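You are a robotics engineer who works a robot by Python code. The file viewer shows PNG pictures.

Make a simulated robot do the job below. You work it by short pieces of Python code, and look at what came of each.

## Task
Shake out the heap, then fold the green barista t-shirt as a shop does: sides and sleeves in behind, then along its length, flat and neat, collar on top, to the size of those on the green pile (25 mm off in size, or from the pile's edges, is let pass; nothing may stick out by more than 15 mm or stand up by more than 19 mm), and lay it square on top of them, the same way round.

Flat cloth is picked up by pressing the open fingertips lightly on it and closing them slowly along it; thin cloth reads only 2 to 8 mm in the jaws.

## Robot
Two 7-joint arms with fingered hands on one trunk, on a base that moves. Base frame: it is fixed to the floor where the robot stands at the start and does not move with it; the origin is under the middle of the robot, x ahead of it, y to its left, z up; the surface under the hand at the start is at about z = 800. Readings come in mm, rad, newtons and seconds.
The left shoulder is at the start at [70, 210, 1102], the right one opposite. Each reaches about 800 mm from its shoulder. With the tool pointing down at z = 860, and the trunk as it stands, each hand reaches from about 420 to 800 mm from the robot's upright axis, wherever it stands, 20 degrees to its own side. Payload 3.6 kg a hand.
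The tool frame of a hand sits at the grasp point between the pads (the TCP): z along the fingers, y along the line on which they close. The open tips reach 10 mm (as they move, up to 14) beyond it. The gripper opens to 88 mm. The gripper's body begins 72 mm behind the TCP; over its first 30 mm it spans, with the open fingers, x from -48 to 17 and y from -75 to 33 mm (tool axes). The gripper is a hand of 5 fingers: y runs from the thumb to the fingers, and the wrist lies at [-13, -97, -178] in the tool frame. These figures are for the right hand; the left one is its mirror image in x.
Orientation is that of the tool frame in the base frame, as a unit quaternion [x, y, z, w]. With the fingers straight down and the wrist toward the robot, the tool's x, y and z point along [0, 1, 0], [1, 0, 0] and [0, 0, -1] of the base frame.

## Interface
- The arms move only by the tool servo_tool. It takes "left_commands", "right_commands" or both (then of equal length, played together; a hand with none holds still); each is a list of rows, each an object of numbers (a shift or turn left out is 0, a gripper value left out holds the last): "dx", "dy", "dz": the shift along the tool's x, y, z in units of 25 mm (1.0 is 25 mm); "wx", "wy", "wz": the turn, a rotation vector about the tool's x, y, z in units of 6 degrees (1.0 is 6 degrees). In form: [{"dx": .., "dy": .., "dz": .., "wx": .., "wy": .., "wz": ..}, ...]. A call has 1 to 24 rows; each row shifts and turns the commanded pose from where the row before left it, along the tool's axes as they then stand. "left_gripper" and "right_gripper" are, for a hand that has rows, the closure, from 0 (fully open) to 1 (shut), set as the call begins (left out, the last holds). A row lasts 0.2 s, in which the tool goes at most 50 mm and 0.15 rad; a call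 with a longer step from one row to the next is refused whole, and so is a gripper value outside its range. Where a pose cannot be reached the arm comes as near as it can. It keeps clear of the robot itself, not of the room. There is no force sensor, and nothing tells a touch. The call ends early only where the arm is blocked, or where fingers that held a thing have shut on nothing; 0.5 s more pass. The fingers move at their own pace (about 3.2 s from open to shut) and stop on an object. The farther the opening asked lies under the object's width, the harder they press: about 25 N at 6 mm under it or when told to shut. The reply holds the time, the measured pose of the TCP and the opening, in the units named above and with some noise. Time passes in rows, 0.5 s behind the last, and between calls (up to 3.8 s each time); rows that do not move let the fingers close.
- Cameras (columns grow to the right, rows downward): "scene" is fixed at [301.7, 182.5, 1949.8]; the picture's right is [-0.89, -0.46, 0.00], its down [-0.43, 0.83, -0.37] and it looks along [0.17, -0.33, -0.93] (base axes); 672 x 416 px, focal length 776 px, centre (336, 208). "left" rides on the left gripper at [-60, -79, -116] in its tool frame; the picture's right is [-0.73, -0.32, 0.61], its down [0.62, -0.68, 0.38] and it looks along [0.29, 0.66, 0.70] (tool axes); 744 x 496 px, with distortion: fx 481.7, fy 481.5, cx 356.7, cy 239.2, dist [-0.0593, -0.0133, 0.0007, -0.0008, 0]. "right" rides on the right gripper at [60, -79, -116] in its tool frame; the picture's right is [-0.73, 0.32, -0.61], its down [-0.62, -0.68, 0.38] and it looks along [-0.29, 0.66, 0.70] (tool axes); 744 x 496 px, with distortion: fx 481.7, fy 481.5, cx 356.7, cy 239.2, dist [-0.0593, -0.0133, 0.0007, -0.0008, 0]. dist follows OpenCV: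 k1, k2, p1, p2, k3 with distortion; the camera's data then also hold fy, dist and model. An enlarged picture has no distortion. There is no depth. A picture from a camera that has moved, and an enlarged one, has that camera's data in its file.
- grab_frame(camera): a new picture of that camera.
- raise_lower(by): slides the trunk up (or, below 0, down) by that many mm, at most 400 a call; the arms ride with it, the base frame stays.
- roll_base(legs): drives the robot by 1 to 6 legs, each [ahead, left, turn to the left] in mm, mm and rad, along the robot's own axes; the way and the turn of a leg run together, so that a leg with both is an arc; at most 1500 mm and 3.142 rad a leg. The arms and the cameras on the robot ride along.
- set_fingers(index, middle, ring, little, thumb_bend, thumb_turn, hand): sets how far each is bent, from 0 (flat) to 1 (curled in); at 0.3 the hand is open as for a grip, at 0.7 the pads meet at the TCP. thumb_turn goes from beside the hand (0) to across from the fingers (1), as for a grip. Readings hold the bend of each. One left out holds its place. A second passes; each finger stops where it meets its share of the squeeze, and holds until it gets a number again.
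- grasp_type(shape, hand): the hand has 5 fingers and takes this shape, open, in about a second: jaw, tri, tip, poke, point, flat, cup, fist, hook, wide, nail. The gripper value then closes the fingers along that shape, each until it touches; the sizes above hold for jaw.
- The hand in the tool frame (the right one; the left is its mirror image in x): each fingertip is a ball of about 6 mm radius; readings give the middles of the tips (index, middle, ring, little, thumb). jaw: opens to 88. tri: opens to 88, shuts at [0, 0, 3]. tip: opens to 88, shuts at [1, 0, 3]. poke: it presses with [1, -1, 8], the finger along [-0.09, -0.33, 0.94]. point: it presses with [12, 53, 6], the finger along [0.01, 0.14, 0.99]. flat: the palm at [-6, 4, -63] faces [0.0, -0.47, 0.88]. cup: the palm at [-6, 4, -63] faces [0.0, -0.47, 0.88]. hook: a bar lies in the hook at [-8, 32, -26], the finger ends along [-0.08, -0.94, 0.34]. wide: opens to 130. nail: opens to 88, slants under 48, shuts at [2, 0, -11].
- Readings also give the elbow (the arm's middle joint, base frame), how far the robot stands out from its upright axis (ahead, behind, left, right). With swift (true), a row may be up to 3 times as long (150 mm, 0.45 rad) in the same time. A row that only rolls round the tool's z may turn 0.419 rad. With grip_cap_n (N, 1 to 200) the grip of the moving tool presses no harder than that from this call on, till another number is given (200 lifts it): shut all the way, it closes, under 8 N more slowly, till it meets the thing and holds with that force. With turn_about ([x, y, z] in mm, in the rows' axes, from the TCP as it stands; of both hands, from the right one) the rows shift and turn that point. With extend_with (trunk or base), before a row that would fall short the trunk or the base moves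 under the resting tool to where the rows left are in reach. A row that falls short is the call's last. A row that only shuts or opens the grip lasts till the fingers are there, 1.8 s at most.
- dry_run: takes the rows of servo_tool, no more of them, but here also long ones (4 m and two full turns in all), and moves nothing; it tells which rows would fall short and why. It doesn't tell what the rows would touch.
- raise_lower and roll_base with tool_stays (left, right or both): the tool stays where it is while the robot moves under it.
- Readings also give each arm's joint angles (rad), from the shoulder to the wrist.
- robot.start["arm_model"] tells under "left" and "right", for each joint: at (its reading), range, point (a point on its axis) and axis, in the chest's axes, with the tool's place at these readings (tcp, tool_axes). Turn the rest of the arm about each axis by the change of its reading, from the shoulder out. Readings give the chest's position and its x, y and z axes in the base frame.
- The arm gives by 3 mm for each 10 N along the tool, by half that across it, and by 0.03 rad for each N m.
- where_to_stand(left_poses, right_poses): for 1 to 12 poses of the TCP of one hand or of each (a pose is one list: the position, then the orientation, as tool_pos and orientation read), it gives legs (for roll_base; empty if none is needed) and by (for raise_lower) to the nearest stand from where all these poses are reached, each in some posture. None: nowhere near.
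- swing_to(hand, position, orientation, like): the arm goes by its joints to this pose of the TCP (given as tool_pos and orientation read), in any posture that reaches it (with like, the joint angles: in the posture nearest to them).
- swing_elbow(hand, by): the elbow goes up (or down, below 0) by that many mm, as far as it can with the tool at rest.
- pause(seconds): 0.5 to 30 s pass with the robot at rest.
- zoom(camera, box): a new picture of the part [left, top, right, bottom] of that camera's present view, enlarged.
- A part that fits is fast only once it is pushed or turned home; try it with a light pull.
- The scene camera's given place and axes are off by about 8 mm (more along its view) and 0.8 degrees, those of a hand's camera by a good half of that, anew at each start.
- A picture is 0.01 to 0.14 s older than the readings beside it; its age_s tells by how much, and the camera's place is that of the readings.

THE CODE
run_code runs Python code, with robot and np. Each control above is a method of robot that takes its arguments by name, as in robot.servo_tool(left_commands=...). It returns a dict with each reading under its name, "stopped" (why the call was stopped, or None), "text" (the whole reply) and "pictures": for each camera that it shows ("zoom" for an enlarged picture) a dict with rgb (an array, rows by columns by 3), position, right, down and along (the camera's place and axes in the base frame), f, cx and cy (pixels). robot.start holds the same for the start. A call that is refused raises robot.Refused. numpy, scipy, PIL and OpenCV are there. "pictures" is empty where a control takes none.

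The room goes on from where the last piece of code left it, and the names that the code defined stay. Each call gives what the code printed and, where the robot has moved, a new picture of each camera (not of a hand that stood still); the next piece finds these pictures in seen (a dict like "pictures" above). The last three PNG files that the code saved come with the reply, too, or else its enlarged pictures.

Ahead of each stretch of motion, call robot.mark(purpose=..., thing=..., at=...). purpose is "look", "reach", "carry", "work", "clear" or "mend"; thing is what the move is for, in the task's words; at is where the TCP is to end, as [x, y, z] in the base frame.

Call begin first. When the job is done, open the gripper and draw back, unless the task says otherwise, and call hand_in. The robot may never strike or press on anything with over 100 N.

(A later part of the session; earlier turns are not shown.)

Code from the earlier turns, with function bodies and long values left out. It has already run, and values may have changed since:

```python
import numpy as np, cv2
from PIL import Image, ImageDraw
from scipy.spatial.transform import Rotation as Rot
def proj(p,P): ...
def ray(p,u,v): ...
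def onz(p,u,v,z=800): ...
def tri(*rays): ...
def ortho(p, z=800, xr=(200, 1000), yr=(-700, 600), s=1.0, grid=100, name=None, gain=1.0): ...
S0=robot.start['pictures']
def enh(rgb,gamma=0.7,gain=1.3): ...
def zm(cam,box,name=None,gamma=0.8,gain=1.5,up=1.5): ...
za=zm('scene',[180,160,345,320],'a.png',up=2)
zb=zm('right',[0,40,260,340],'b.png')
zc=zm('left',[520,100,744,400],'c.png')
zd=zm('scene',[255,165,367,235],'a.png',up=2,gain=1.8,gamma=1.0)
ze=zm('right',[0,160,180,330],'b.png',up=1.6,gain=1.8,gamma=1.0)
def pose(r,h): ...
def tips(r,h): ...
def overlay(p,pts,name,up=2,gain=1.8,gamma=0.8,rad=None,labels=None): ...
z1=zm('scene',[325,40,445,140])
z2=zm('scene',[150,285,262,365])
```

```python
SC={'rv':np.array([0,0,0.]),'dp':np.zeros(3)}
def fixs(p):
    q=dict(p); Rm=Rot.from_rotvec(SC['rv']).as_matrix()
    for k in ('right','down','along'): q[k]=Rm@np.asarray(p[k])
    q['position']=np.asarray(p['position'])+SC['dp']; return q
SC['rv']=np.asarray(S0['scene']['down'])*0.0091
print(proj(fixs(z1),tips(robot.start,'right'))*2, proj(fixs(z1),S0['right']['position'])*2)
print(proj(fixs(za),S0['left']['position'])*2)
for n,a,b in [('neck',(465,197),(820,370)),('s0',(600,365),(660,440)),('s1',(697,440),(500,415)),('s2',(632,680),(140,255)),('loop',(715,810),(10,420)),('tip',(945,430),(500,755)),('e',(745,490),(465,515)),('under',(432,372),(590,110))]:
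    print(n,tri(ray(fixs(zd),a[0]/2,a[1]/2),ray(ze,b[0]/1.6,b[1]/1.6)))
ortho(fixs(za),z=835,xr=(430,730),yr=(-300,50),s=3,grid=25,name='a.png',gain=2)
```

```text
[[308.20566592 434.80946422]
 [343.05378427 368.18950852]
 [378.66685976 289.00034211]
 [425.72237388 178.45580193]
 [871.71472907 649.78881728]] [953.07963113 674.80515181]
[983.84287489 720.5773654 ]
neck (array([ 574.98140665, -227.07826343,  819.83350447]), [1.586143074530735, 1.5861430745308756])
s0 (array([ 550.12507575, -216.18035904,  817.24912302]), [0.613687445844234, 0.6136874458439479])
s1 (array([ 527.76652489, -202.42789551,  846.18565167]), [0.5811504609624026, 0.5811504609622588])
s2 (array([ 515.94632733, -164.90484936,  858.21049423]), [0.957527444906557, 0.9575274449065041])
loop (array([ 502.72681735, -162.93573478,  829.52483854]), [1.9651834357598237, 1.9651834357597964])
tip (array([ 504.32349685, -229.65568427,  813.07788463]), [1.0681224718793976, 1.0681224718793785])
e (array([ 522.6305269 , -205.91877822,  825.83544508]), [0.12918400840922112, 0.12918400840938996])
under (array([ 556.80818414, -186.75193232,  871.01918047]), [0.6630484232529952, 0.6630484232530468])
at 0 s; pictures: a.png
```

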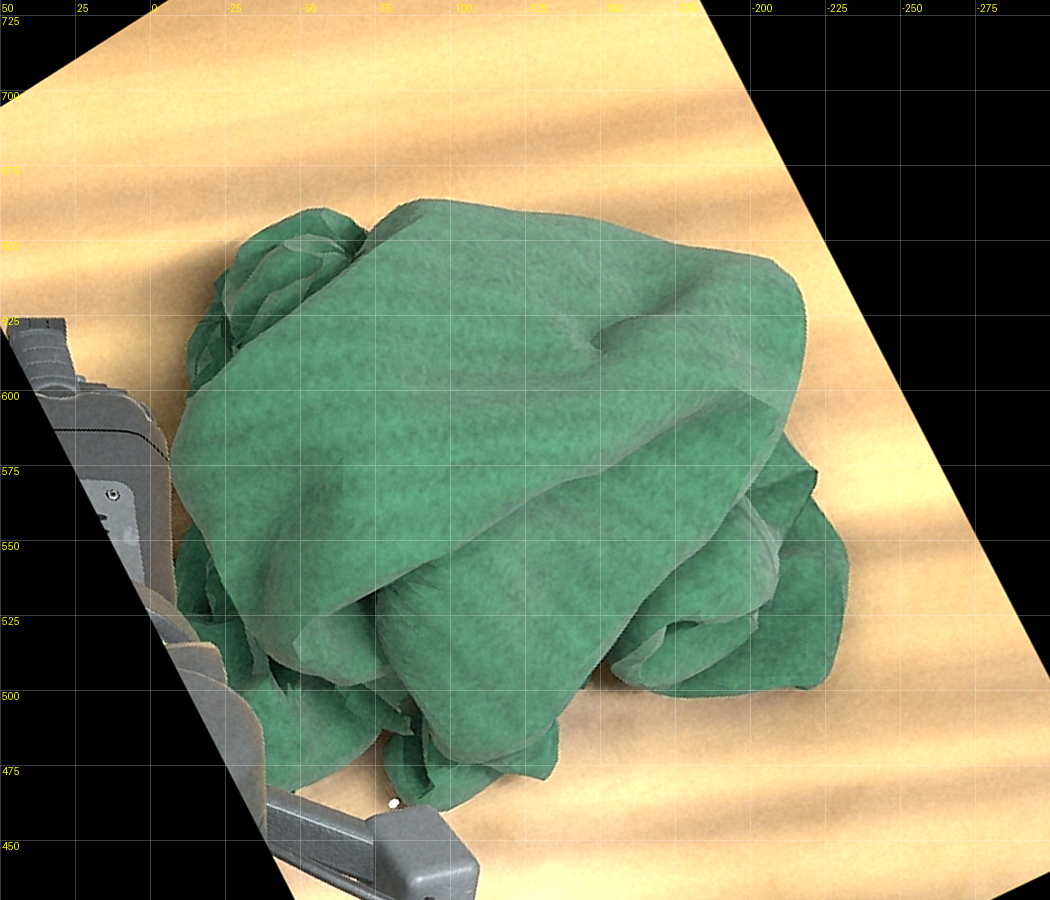

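```python
from scipy.interpolate import PchipInterpolator
from scipy.spatial.transform import Slerp
R0=np.array([[0,1,0],[1,0,0],[0,0,-1.]])
def Rz(a): return Rot.from_euler('z',a,degrees=True).as_matrix()
def Ry(a): return Rot.from_euler('y',a,degrees=True).as_matrix()
def Rx(a): return Rot.from_euler('x',a,degrees=True).as_matrix()
def RD(yaw=0,pitch=0,roll=0):
    # pitch>0: fingers swing forward (along tool y) ; roll>0: fingers swing to the left
    return Rz(yaw)@Ry(-pitch)@Rx(roll)@R0
ST={'r':robot.start}; CMD={}
LOG=[]
def cur(h): return pose(ST['r'],h)
def upd(r,show=True):
    ST['r']=r
    if r.get('pictures'): LOG.append(r)
    if show:
        print('t',r['time_s'],'stopped',r['stopped'])
        for h in ('left','right'):
            print(' ',h,r[h+'_tool_pos'],r[h+'_orientation'],'open',r[h+'_opening'],'elbow',r[h+'_elbow'],'q',r[h+'_joint angles'])
        print('  base',r['robot x, y, heading'],'chest',r['chest position'])
    return r
def interp(start,wps,u):
    P=np.array([start[0]]+[w[0] for w in wps],float)
    Rs=[start[1]]
    for w in wps: Rs.append(w[1] if len(w)>1 and w[1] is not None else Rs[-1])
    RR=Rot.from_matrix(np.array(Rs))
    d=np.maximum(np.linalg.norm(np.diff(P,axis=0),axis=1),(RR[:-1].inv()*RR[1:]).magnitude()*330)+1e-3
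    s=np.r_[0,np.cumsum(d)]; L=s[-1]; s=s/L
    if u is None: return L
    return list(zip(PchipInterpolator(s,P)(u),Slerp(s,RR)(np.clip(u,0,1)).as_matrix()))
def ease(n,k=2):
    w=np.ones(n)
    for i in range(min(k,n//2)):
        f=(i+1)/(k+1); w[i]=f; w[-1-i]=f
    return np.cumsum(w)/w.sum()
def torows(start,poses):
    p,R=start; rows=[]
    for q,Q in poses:
        d=R.T@(np.asarray(q)-p)/25; w=Rot.from_matrix(R.T@Q).as_rotvec()/np.radians(6)
        rows.append(dict(dx=float(d[0]),dy=float(d[1]),dz=float(d[2]),wx=float(w[0]),wy=float(w[1]),wz=float(w[2])))
        p,R=np.asarray(q,float),Q
    return rows
def okrows(rows,m=1):
    return all(np.linalg.norm([r['dx'],r['dy'],r['dz']])<=1.98*m and np.linalg.norm([r['wx'],r['wy'],r['wz']])<=1.42*m for r in rows)
def plan(L=None,R=None,step=40,n=None,k=2):
    W={h:w for h,w in (('left',L),('right',R)) if w is not None}
    if n is None:
        n=max(1,int(np.ceil(max(interp(cur(h),w,None) for h,w in W.items())/step)))
        n+=k if n>2 else 0
    while True:
        u=ease(n,k); rows={h:torows(cur(h),interp(cur(h),w,u)) for h,w in W.items()}
        if all(okrows(r) for r in rows.values()): return rows
        n+=1
def play(rows,gl=None,gr=None,show=True,**kw):
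    n=len(next(iter(rows.values()))); nc=int(np.ceil(n/24)); b=np.linspace(0,n,nc+1).round().astype(int)
    for i in range(nc):
        a={h+'_commands':r[b[i]:b[i+1]] for h,r in rows.items()}
        if i==0:
            if gl is not None: a['left_gripper']=gl
            if gr is not None: a['right_gripper']=gr
        r=robot.servo_tool(**a,**kw); upd(r,show and i==nc-1)
        if r['stopped']:
            print('STOPPED',r['stopped']); break
    return r
def move(L=None,R=None,step=40,n=None,k=2,gl=None,gr=None,show=True,**kw):
    return play(plan(L,R,step,n,k),gl,gr,show,**kw)
def dry(L=None,R=None):
    a={}
    W={h:w for h,w in (('left',L),('right',R)) if w is not None}
    n=max(len(w) for w in W.values())
    for h,w in W.items():
        ps=[];Q=cur(h)[1]
        for x in w:
            Q=x[1] if len(x)>1 and x[1] is not None else Q
            ps.append((np.array(x[0],float),Q))
        ps+= [ps[-1]]*(n-len(ps))
        a[h+'_commands']=torows(cur(h),ps)
    r=robot.dry_run(**a); print(r['text']); return r
G1=np.array([538,-205,838.]); RG1=RD(-25)
dry(R=[(G1+[0,0,80],RG1),(G1,RG1)])
robot.mark(purpose='reach',thing='green t-shirt (shoulder in the heap)',at=list(G1+[0,0,80]))
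r=move(R=[(G1+[0,0,80],RG1)],gr=0.3)
print(r['text'])
```

```text
every row is in reach
right fingertips at the last pose, as now bent (base frame): [[584.0, -220.0, 837.0], [579.0, -234.0, 836.0], [573.0, -246.0, 839.0], [566.0, -257.0, 855.0], [492.0, -183.0, 838.0]]
t 2.8 stopped None
  left [476.7, 69.9, 1085.6] [0.707, 0.707, 0.0, -0.001] open 87.8 elbow [256.0, 346.0, 1307.0] q [2.45, 0.541, -2.021, 2.009, 1.62, -1.194, 1.414]
  right [537.3, -204.7, 918.8] [0.842, 0.539, 0.003, -0.001] open 64.2 elbow [289.0, -403.0, 1203.0] q [2.075, 0.752, -2.211, 2.002, 1.107, -1.225, 1.778]
  base [3.7, 0.3, 0.002] chest [3.0, -0.4, 1101.9]
time_s: 2.8
left_tool_pos: [476.7, 69.9, 1085.6]
left_orientation: [0.707, 0.707, 0.0, -0.001]
left_opening: 87.8
left_shape: jaw
left_bend: [0.3, 0.3, 0.3, 0.3, 0.3, 0.97]
left_fingertips: [[-5.0, 49.0, 1.6], [8.2, 50.2, 3.8], [23.5, 49.9, -0.1], [35.7, 47.3, -16.4], [0.0, -49.3, 1.0]]
left_joint angles: [2.45, 0.541, -2.021, 2.009, 1.62, -1.194, 1.414]
left_elbow: [256.0, 346.0, 1307.0]
right_tool_pos: [537.3, -204.7, 918.8]
right_orientation: [0.842, 0.539, 0.003, -0.001]
right_opening: 64.2
right_shape: jaw
right_bend: [0.41, 0.42, 0.42, 0.43, 0.41, 0.99]
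right_fingertips: [[4.9, 36.5, 4.3], [-9.1, 37.4, 3.2], [-23.0, 37.0, 0.7], [-36.1, 39.1, -12.4], [-0.3, -36.8, 3.2]]
right_joint angles: [2.075, 0.752, -2.211, 2.002, 1.107, -1.225, 1.778]
right_elbow: [289.0, -403.0, 1203.0]
right joints allow a turn about the tool's z of: [1.047, -2.443]
trunk travel left (down, up): [-638.0, 302.0]
robot x, y, heading: [3.7, 0.3, 0.002]
stands out: [590.0, 270.0, 420.0, 480.0]
chest position: [3.0, -0.4, 1101.9]
chest axes: [[1.0, 0.0, -0.0027], [0.0, 1.0, 0.0004], [0.0027, -0.0004, 1.0]]
at 3 s; pictures: scene, right
```

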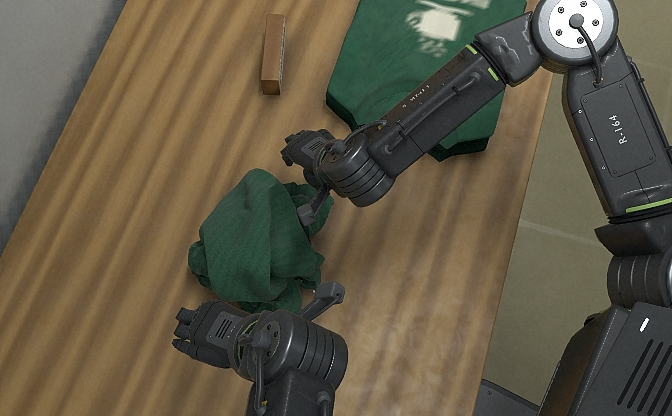

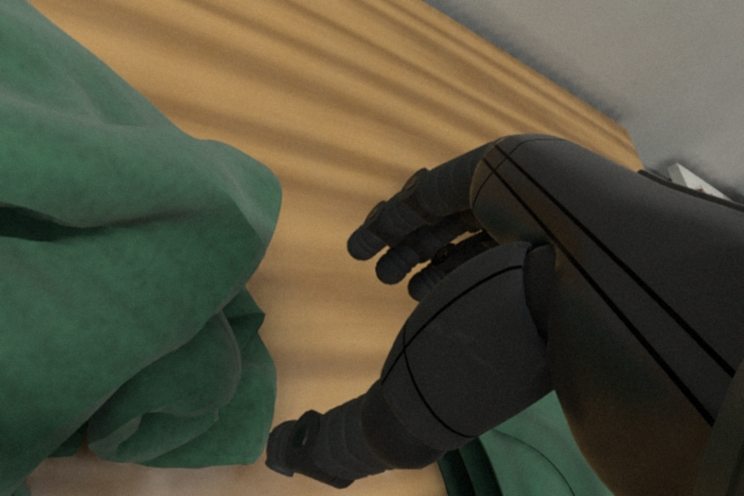

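```python
zf=zm('right',[70,280,300,480])
print(zf['rgb'].shape)
ptsA=[]
for n,a,b in [('neck',(465,197),(820,370)),('s1',(697,440),(500,415)),('s2',(632,680),(140,255)),('tip',(945,430),(500,755)),('e',(745,490),(465,515))]:
    ptsA.append(tri(ray(fixs(zd),a[0]/2,a[1]/2),ray(ze,b[0]/1.6,b[1]/1.6))[0])
tp=tips(ST['r'],'right')-[0,0,80]
overlay(zf,ptsA+list(tp),'a.png',up=1.6,gain=2.2,gamma=1,labels=['neck','s1','s2','tip','e','i','m','r','l','t'])
```

```text
(500, 744, 3)
at 3 s; pictures: a.png
```

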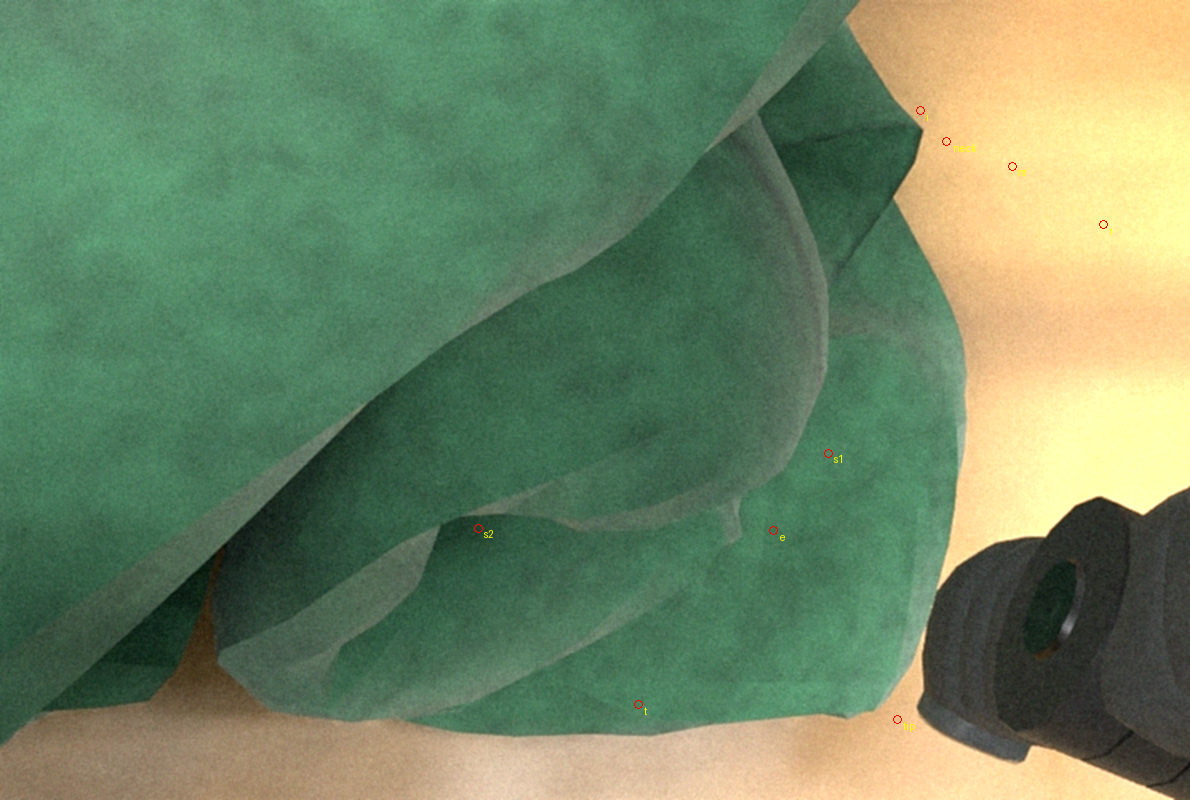

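```python
for n,b,f in [('neck',(820,370),(921,130)),('s1',(500,415),(785,468)),('s2',(140,255),(442,523)),('tip',(500,758),(875,708)),('e',(465,515),(738,540))]:
    print(n,tri(ray(ze,b[0]/1.6,b[1]/1.6),ray(zf,f[0]/1.6,f[1]/1.6)))
```

```text
neck (array([ 577.67412723, -226.08766778,  813.17727818]), [0.7097884038238393, 0.7097884038239164])
s1 (array([ 528.73149212, -201.23051006,  840.43911109]), [1.9748710183353828, 1.9748710183353835])
s2 (array([ 516.9762975 , -163.22495804,  852.8238741 ]), [0.0632330767979481, 0.06323307679813145])
tip (array([ 505.45990967, -229.59708452,  806.43663705]), [0.5852030882341946, 0.5852030882340987])
e (array([ 523.47639529, -204.82099183,  820.17418102]), [1.3996723929948298, 1.3996723929946595])
at 3 s; pictures: none, as the robot has not moved
```

```python
G1=np.array([539,-202,832.])
robot.mark(purpose='reach',thing='green t-shirt (shoulder in the heap)',at=list(G1))
r=move(R=[(G1,RG1)],step=30,show=False)
r=upd(robot.servo_tool(right_commands=[{}]*2,right_gripper=1.0))
print(r['right_bend'],r['right_fingertips'])
```

```text
t 7.5 stopped None
  left [476.8, 70.0, 1085.6] [0.707, 0.707, 0.0, -0.001] open 87.8 elbow [256.0, 346.0, 1307.0] q [2.45, 0.541, -2.019, 2.009, 1.621, -1.194, 1.412]
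  right [539.0, -202.6, 832.9] [0.845, 0.535, -0.003, 0.002] open 0.0 elbow [315.0, -387.0, 1163.0] q [1.888, 0.684, -2.276, 1.941, 0.918, -1.159, 1.934]
  base [3.7, 0.3, 0.002] chest [3.2, -0.3, 1101.5]
[0.66, 0.73, 0.72, 0.72, 0.7, 1.0] [[6.7, 4.3, 3.8], [-9.6, -5.3, 1.7], [-22.6, -2.1, 0.6], [-36.0, -0.7, -9.8], [0.4, -3.1, 2.1]]
at 8 s; pictures: scene, right
```

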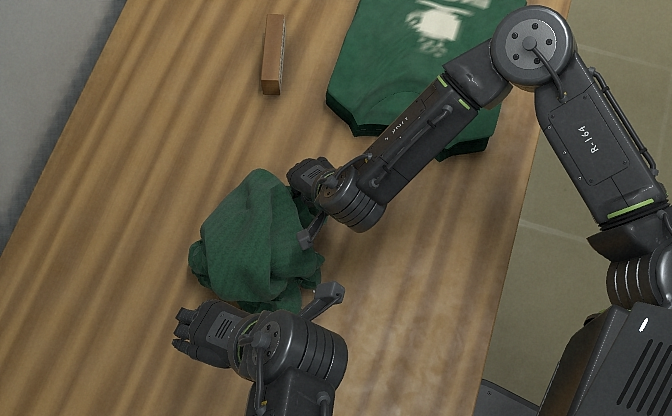

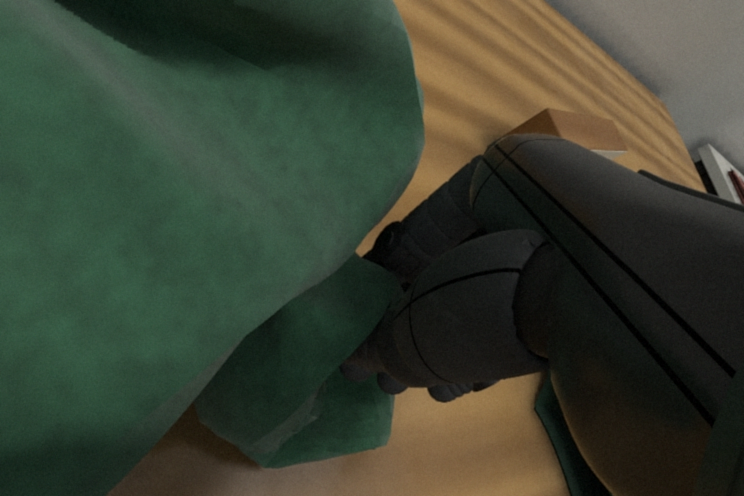

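```python
zg=zm('right',[260,200,500,420],'a.png',gain=3,gamma=0.8)
robot.mark(purpose='work',thing='green t-shirt: lift out of the heap to shake it',at=[539,-200,930])
r=move(R=[([539,-200,930],RG1)],step=25)
print(r['right_bend'],r['right_fingertips'])
```

```text
t 14.6 stopped None
  left [476.8, 69.9, 1085.6] [0.707, 0.707, 0.0, -0.001] open 87.8 elbow [256.0, 346.0, 1307.0] q [2.45, 0.541, -2.021, 2.011, 1.62, -1.192, 1.414]
  right [538.5, -199.5, 930.1] [0.842, 0.539, 0.002, -0.003] open 0.0 elbow [289.0, -399.0, 1209.0] q [2.096, 0.738, -2.201, 1.993, 1.143, -1.234, 1.766]
  base [3.7, 0.3, 0.002] chest [3.0, -0.4, 1102.1]
[0.66, 0.73, 0.72, 0.72, 0.7, 1.0] [[7.0, 4.6, 4.1], [-9.6, -5.3, 1.7], [-22.6, -2.1, 0.6], [-36.0, -0.7, -9.8], [0.0, -1.7, 2.5]]
at 15 s; pictures: scene, right, a.png
```

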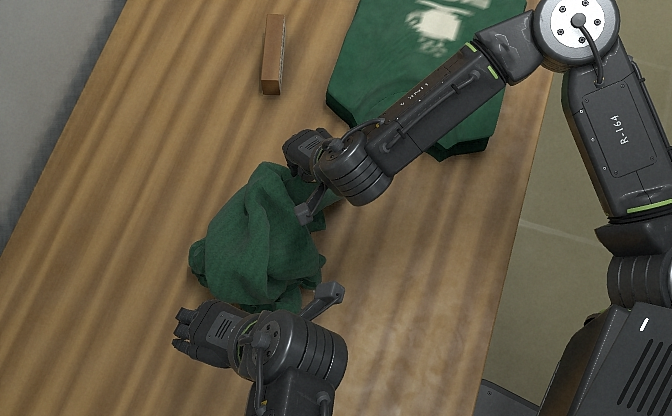

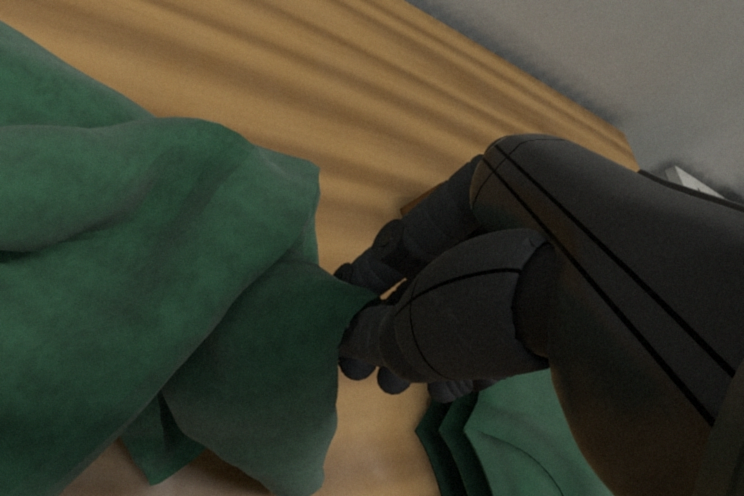

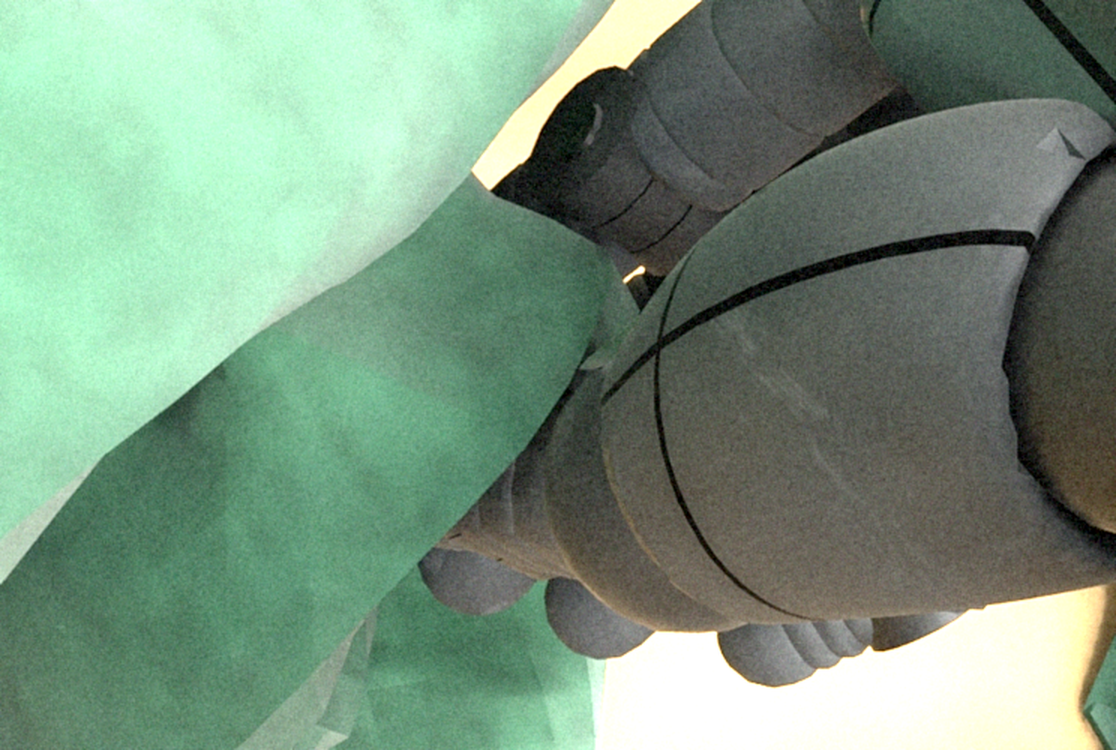

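```python
Lp=([400,270,1050],RD(-55,45))
Rp=[([545,-150,1100],RD(-10,20)),([550,-70,1340],RD(10,55))]
dry(L=[Lp],R=Rp)
```

```text
every row is in reach
left fingertips at the last pose, as now bent (base frame): [[416.0, 238.0, 1084.0], [428.0, 245.0, 1084.0], [438.0, 254.0, 1086.0], [441.0, 272.0, 1096.0], [379.0, 299.0, 1014.0]]
right fingertips at the last pose, as now bent (base frame): [[555.0, -59.0, 1340.0], [550.0, -76.0, 1333.0], [554.0, -90.0, 1337.0], [548.0, -103.0, 1345.0], [551.0, -67.0, 1337.0]]
at 20 s; pictures: scene
```

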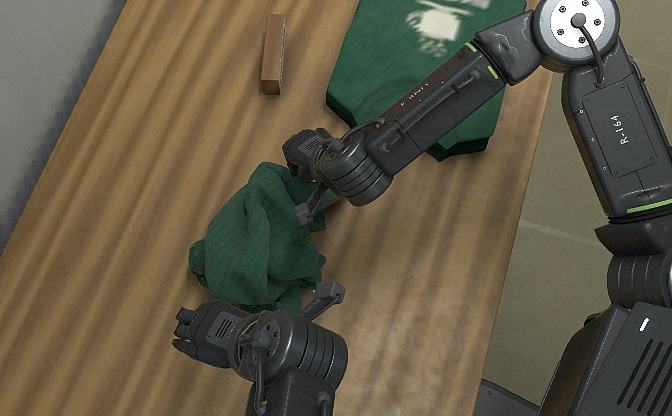

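```python
robot.mark(purpose='work',thing='green t-shirt: lift out of the heap to shake it',at=[550,-70,1630])
r=move(L=[Lp],R=Rp,step=35)
print(r['right_fingertips'])
r=upd(robot.raise_lower(by=290))
print(r['right_fingertips'])
P={c:robot.grab_frame(camera=c)['pictures'][c] for c in ('scene','left','right')}
```

```text
t 25.1 stopped None
  left [399.3, 270.3, 1050.4] [0.881, 0.28, 0.115, 0.364] open 87.8 elbow [29.0, 500.0, 1006.0] q [2.555, 1.981, -2.293, 2.218, 2.346, -0.791, -0.848]
  right [549.9, -66.9, 1338.5] [0.57, 0.679, 0.351, 0.3] open 0.0 elbow [219.0, -372.0, 1318.0] q [2.571, 0.642, -1.883, 1.904, 0.843, -0.993, 1.496]
  base [3.7, 0.3, 0.002] chest [1.9, 1.0, 1102.2]
[[7.3, 4.4, 4.1], [-9.4, -3.6, 2.3], [-22.6, -2.1, 0.6], [-36.0, -0.7, -9.8], [-0.6, 0.3, 2.2]]
t 29.7 stopped None
  left [399.2, 271.3, 1339.5] [0.881, 0.28, 0.114, 0.365] open 87.8 elbow [28.0, 500.0, 1297.0] q [2.543, 1.983, -2.283, 2.22, 2.351, -0.791, -0.853]
  right [551.1, -67.0, 1628.0] [0.571, 0.68, 0.35, 0.3] open 0.0 elbow [219.0, -372.0, 1608.0] q [2.573, 0.642, -1.887, 1.902, 0.843, -0.99, 1.496]
  base [3.7, 0.3, 0.002] chest [2.8, 1.3, 1391.8]
[[7.3, 4.4, 4.1], [-9.4, -3.6, 2.3], [-22.6, -2.1, 0.6], [-36.0, -0.7, -9.8], [-0.6, 0.3, 2.2]]
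at 32 s; pictures: scene, right, left
```

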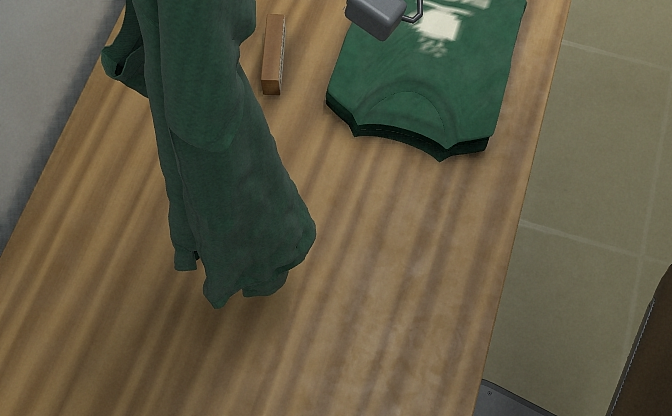

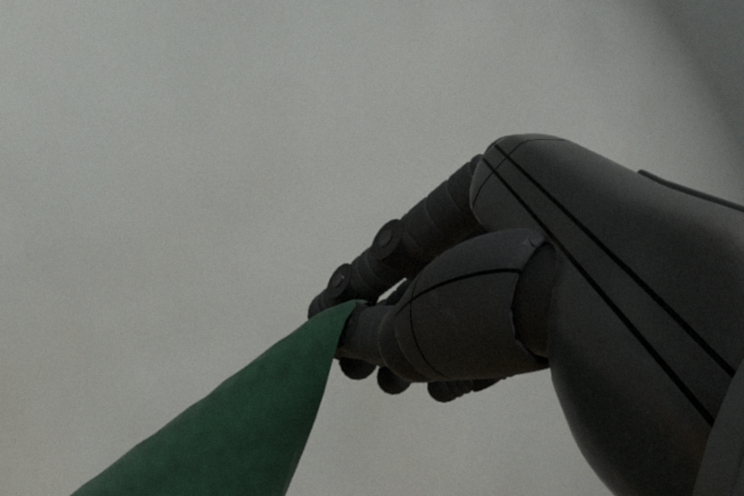

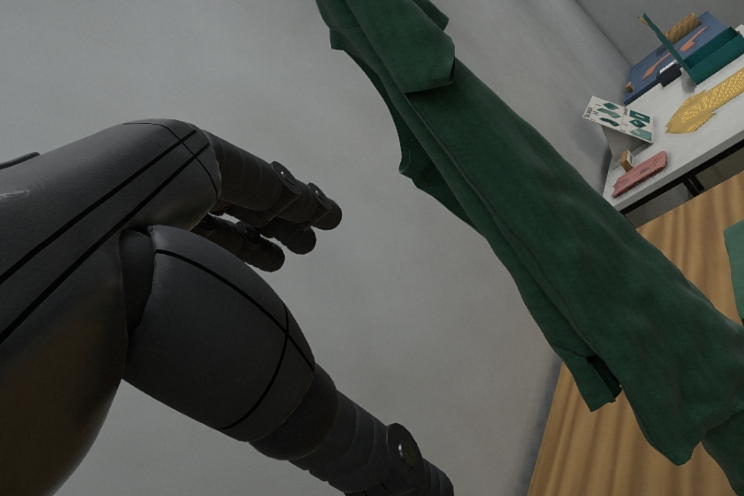

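```python
def vcam(p,target,f,W,H):
    o=np.asarray(p['position'],float); a=np.asarray(target,float)-o; a/=np.linalg.norm(a)
    rr=np.cross(a,[0,0,1.]); rr/=np.linalg.norm(rr); dn=np.cross(a,rr)
    q=dict(position=o,right=rr,down=dn,along=a,f=f,cx=W/2,cy=H/2)
    u,v=np.meshgrid(np.arange(W)+.5,np.arange(H)+.5)
    Pw=o+1000*(a+((u-W/2)/f)[...,None]*rr+((v-H/2)/f)[...,None]*dn)
    uv=proj(p,Pw).astype(np.float32)
    q['rgb']=cv2.remap(np.ascontiguousarray(p['rgb']),uv[...,0]-.5,uv[...,1]-.5,cv2.INTER_CUBIC)
    return q
def save(p,name,gain=2,gamma=0.9,up=1):
    im=Image.fromarray(enh(p['rgb'],gamma,gain))
    if up!=1: im=im.resize((int(im.width*up),int(im.height*up)),Image.LANCZOS)
    im.save(name)
v=vcam(P['left'],[560,-60,1200],800,700,1100); save(v,'a.png',2.5)
zl1=zm('left',[290,0,590,260],'b.png',gain=3,up=1.6)
zs1=zm('scene',[80,0,290,170],'c.png',gain=2.5,up=2)
zpile=zm('scene',[300,0,560,170])
zpile2=zm('scene',[318,70,498,170])
```

```text
at 33 s; pictures: a.png, b.png, c.png
```

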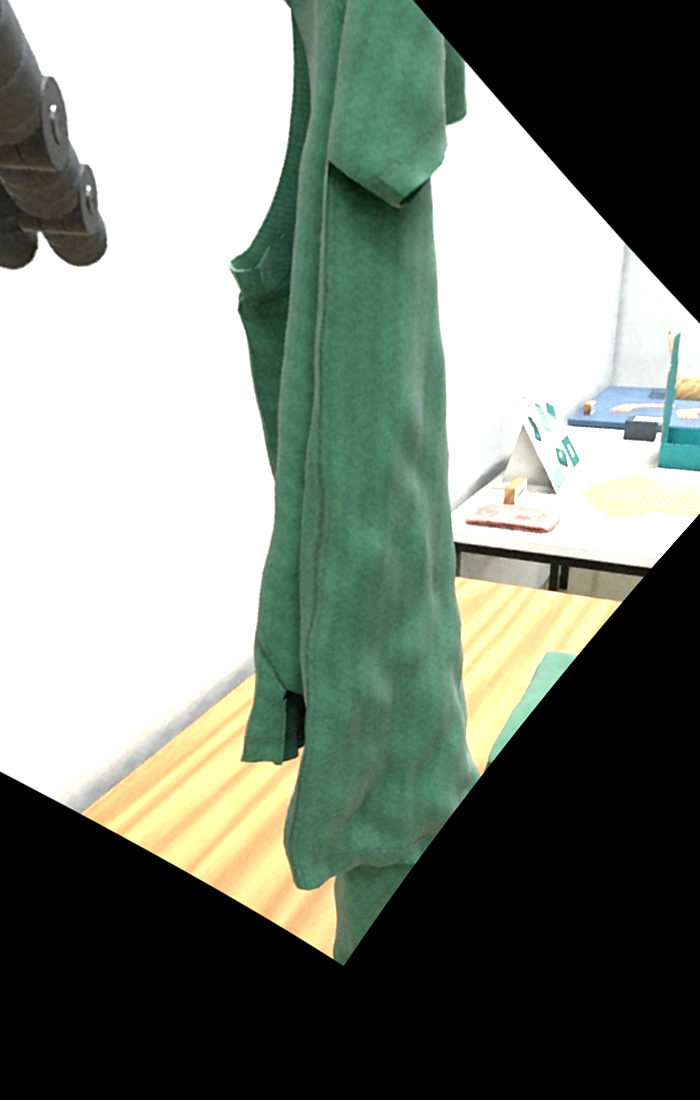

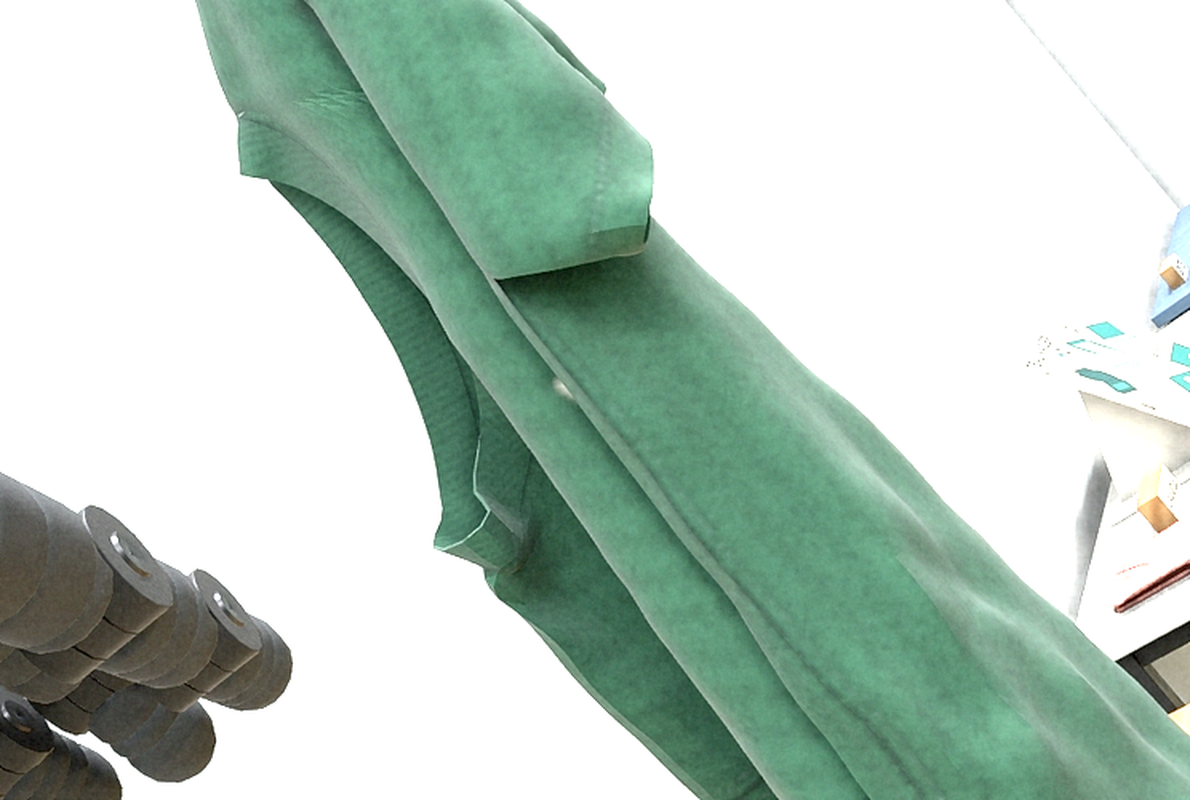

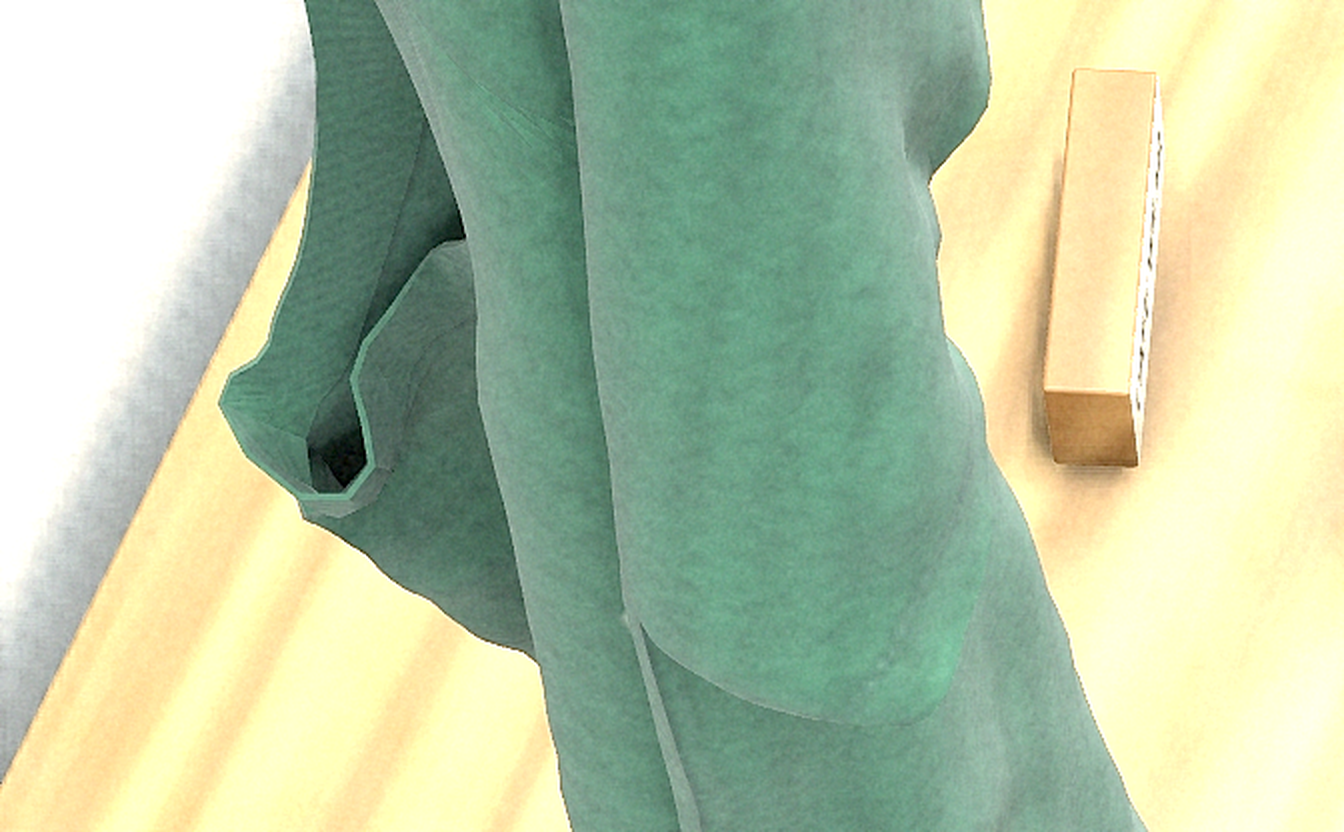

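```python
for n,a,b in [('neck2',(437,547),(222,402)),('rib2',(492,585),(302,515)),('ribfront',(488,510),(355,495)),('armpit1',(497,280),(636,620)),('print',(563,388),(624,618))]:
    print(n,tri(ray(zl1,a[0]/1.6,a[1]/1.6),ray(fixs(zs1),b[0]/2,b[1]/2)))
def atdist(p,u,v,P):
    o,d=ray(p,u,v); t=np.linalg.norm((np.asarray(P)-o)[:2])/np.linalg.norm(d[:2]); return o+d*t
print('neck1',atdist(zl1,241/1.6,172/1.6,[590,-70,0]),atdist(zl1,241/1.6,117/1.6,[580,-70,0]))
# edge curve of the free shoulder seam: intersect left rays with the scene silhouette
sil=[(302,515),(345,540),(390,578),(430,600),(470,636),(530,655)]
def curve_match(p1,uv1,p2,poly,s1,s2):
    out=[]
    poly=np.array(poly,float); T=np.linspace(0,len(poly)-1,200)
    pp=np.c_[np.interp(T,range(len(poly)),poly[:,0]),np.interp(T,range(len(poly)),poly[:,1])]
    R2=[ray(p2,*(q/s2)) for q in pp]
    for a in uv1:
        r1=ray(p1,a[0]/s1,a[1]/s1)
        res=[tri(r1,r2) for r2 in R2]; i=int(np.argmin([x[1][0] for x in res]))
        out.append(res[i][0]); print(a,pp[i].round(),res[i][0].round(1),round(res[i][1][0],1))
    return out
_=curve_match(zl1,[(520,615),(560,660),(610,712),(660,762),(700,798)],fixs(zs1),sil,1.6,2)
print('sleeve2',tri(ray(P['left'],590,411),ray(fixs(P['scene']),176,270)))
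print('hem1',tri(ray(P['left'],680,464),ray(fixs(P['scene']),217,308)))
ortho(fixs(zpile),z=840,xr=(280,720),yr=(-760,-300),s=2.2,grid=50,name='a.png',gain=2)
```

```text
neck2 (array([ 633.65876625,  -27.39665319, 1379.61714726]), [0.5617578456656936, 0.5617578456657303])
rib2 (array([ 621.68705422,  -23.29166493, 1356.50948175]), [0.3977259183672722, 0.3977259183671587])
ribfront (array([ 603.35304101,  -24.38266353, 1377.33796986]), [1.1061068058575085, 1.1061068058575136])
armpit1 (array([ 528.01434529,   -8.30527765, 1424.96380431]), [0.6996904617548748, 0.6996904617549218])
print (array([ 544.87255832,  -20.82866345, 1389.54196864]), [1.177185241569776, 1.1771852415699005])
neck1 [ 611.58040639  -52.59585437 1526.26399331] [ 598.23671401  -55.86902701 1538.03951356]
(520, 615) [315. 523.] [ 626.4  -28.5 1341.8] 0.0
(560, 660) [339. 536.] [ 632.8  -35.8 1319.3] 0.0
(610, 712) [375. 565.] [ 637.7  -43.2 1291.7] 0.0
(660, 762) [409. 589.] [ 642.8  -51.5 1263.6] 0.0
(700, 798) [441. 610.] [ 645.1  -57.8 1241.9] 0.0
sleeve2 (array([ 581.11283403,   28.97135395, 1083.02982104]), [0.4116503207460519, 0.4116503207459059])
hem1 (array([ 532.68806263,   34.65281281, 1012.37794334]), [0.4915064572939543, 0.491506457294202])
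at 33 s; pictures: a.png
```

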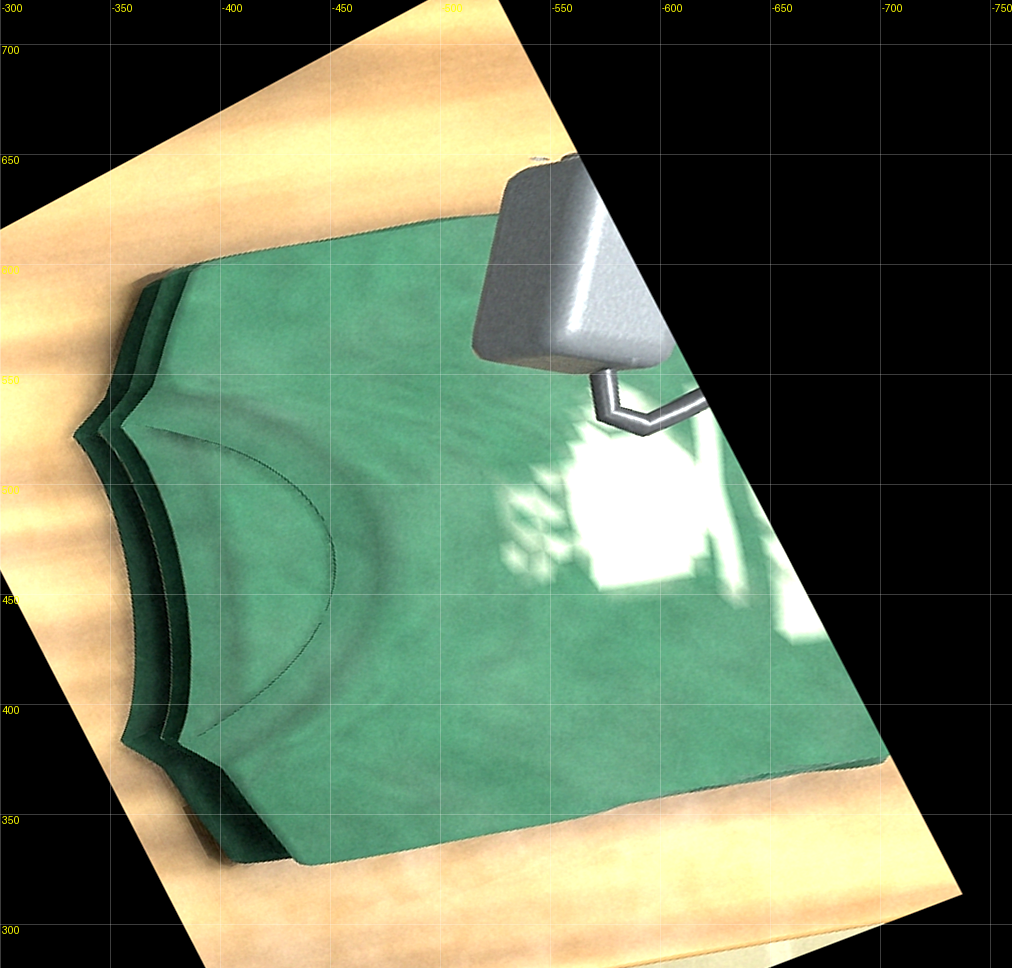

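```python
from scipy.optimize import least_squares
AM=robot.start['arm_model']
def rod(a,t):
    K=np.array([[0,-a[2],a[1]],[a[2],0,-a[0]],[-a[1],a[0],0]]); return np.eye(3)+np.sin(t)*K+(1-np.cos(t))*K@K
for h in AM:
    AM[h]['A']=[np.array(a)/np.linalg.norm(a) for a in AM[h]['axis']]
def fk(h,q):
    m=AM[h]; R=np.eye(3); t=np.zeros(3); pts=[]; ax=[]
    for i in range(7):
        p=np.array(m['point'][i]); pts.append(R@p+t); ax.append(R@m['A'][i])
        Ri=rod(m['A'][i],q[i]-m['at'][i]); t=t+R@(p-Ri@p); R=R@Ri
    return R@np.array(m['tcp'])+t, R@np.array(m['tool_axes']).T, np.array(pts), np.array(ax)
def ik(h,p,R,q0,wreg=0.5,margin=0.05):
    lo,hi=np.array(AM[h]['range']).T; lo=lo+margin; hi=hi-margin
    q0=np.clip(q0,lo+1e-4,hi-1e-4)
    def f(q):
        a,B,_,_=fk(h,q); return np.r_[a-p,300*Rot.from_matrix(B@R.T).as_rotvec(),wreg*(q-q0)]
    def J(q):
        a,B,pts,ax=fk(h,q); return np.vstack([np.cross(ax,a-pts).T,300*ax.T,wreg*np.eye(7)])
    s=least_squares(f,q0,J,bounds=(lo,hi),max_nfev=60)
    e=f(s.x); return s.x,np.linalg.norm(e[:3]),np.degrees(np.linalg.norm(e[3:6])/300)
def tochest(p,R,base):
    x,y,hd,cz=base; Q=Rz(hd); return Q.T@(np.asarray(p,float)-[x,y,cz]),Q.T@R
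def reach(h,p,R,base,q0=None):
    if q0 is None: q0=np.array(AM[h]['at'])
    a,B=tochest(p,R,base); q,e1,e2=ik(h,a,B,q0)
    el=Rz(base[2])@fk(h,q)[2][3]+[base[0],base[1],base[3]]
    return q,e1,e2,el
r=ST['r']
for h in ('left','right'):
    a,B,_,_=fk(h,r[h+'_joint angles']); print(a+r['chest position'],r[h+'_tool_pos'])
TA=10.0; U=np.array([np.sin(np.radians(TA)),-np.cos(np.radians(TA)),0]); V=np.array([np.cos(np.radians(TA)),np.sin(np.radians(TA)),0])
def T(u,v,z=800): return u*U+v*V+np.array([0,0,z])
def uv(P): P=np.asarray(P); return np.stack([P@U,P@V,P[...,2]],-1)
for z in (100,200,300): print('base corner',onz(fixs(P['scene']),482,380,z))
# yaw range of each hand at table height, in chest frame
for h,ps in (('left',[(380,0),(380,150),(450,100),(400,-100),(600,300)]),('right',[(700,0),(700,-150),(650,-100),(600,-300)])):
    for xy in ps:
        for cz in (1100,1200):
            ok=[]
            for dirn in (1,-1):
                q=np.array(AM[h]['at'])
                for yaw in range(0,dirn*181,dirn*15):
                    q,e1,e2,el=reach(h,[*xy,815],RD(yaw),(0,0,0,cz),q)
                    if e1<2 and e2<1: ok.append(yaw)
            print(h,xy,cz,sorted(set(ok)))
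```

```text
[ 396.70041552  272.13167675 1341.21884129] [399.2, 271.3, 1339.5]
[ 547.73355252  -66.06309556 1630.41724697] [551.1, -67.0, 1628.0]
base corner [ 115.12015603 -243.76961457  100.        ]
base corner [ 125.20664343 -220.72552253  200.        ]
base corner [ 135.29313083 -197.68143049  300.        ]
left (380, 0) 1100 [-180, -165, -150, -135, -120, -105, -90, -75, -60, -45, -30, -15, 0, 15, 30, 45, 60]
left (380, 0) 1200 [-180, -165, -150, -135, -120, -105, -90, -75, -60, -45, -30, -15, 0, 15, 30, 45]
left (380, 150) 1100 [-180, -165, -150, -135, -120, -105, -90, -75, -60, -45, -30, 15, 30, 45]
left (380, 150) 1200 [-180, -165, -150, -135, -120, -105, -90, -75, -60, -45, -30, -15, 0, 15]
left (450, 100) 1100 [-180, -165, -150, -135, -120, -105, -90, -75, -60, -45, -30, -15, 0, 15, 30, 45, 60, 75, 90]
left (450, 100) 1200 [-180, -165, -150, -135, -120, -105, -90, -75, -60, -45, -30, -15, 0, 15, 30, 45, 60, 75]
left (400, -100) 1100 [-180, -165, -150, -135, -120, -105, -90, -75, -60, -45, -30, -15, 0, 15, 30]
left (400, -100) 1200 [-180, -165, -150, -135, -120, -105, -90, -75, -60, -45, -30, -15, 0, 15]
left (600, 300) 1100 [-90, -75, -60, -45, -30, -15, 0, 15, 30, 45, 60, 75, 90]
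left (600, 300) 1200 [-75, -60, -45, -30, -15, 0, 15, 30, 45, 60, 75, 90, 105]
right (700, 0) 1100 [-15, 0, 15, 30, 45]
right (700, 0) 1200 []
right (700, -150) 1100 [-60, -45, -30, -15, 0, 15, 30, 45]
right (700, -150) 1200 [-30, -15, 0, 15, 30]
right (650, -100) 1100 [-60, -45, -30, -15, 0, 15, 30, 45, 60, 75]
right (650, -100) 1200 [-60, -45, -30, -15, 0, 15, 30, 45, 60]
right (600, -300) 1100 [-90, -75, -60, -45, -30, -15, 0, 15, 30, 45, 60, 75, 90]
right (600, -300) 1200 [-105, -90, -75, -60, -45, -30, -15, 0, 15, 30, 45, 60, 75]
at 33 s; pictures: none, as the robot has not moved
```

```python
zl2=zm('left',[540,320,744,496],'a.png',gain=2.8,up=1.6)
zs2=zm('scene',[150,190,330,320],'b.png',gain=2.5,up=2)
```

```text
at 33 s; pictures: a.png, b.png
```

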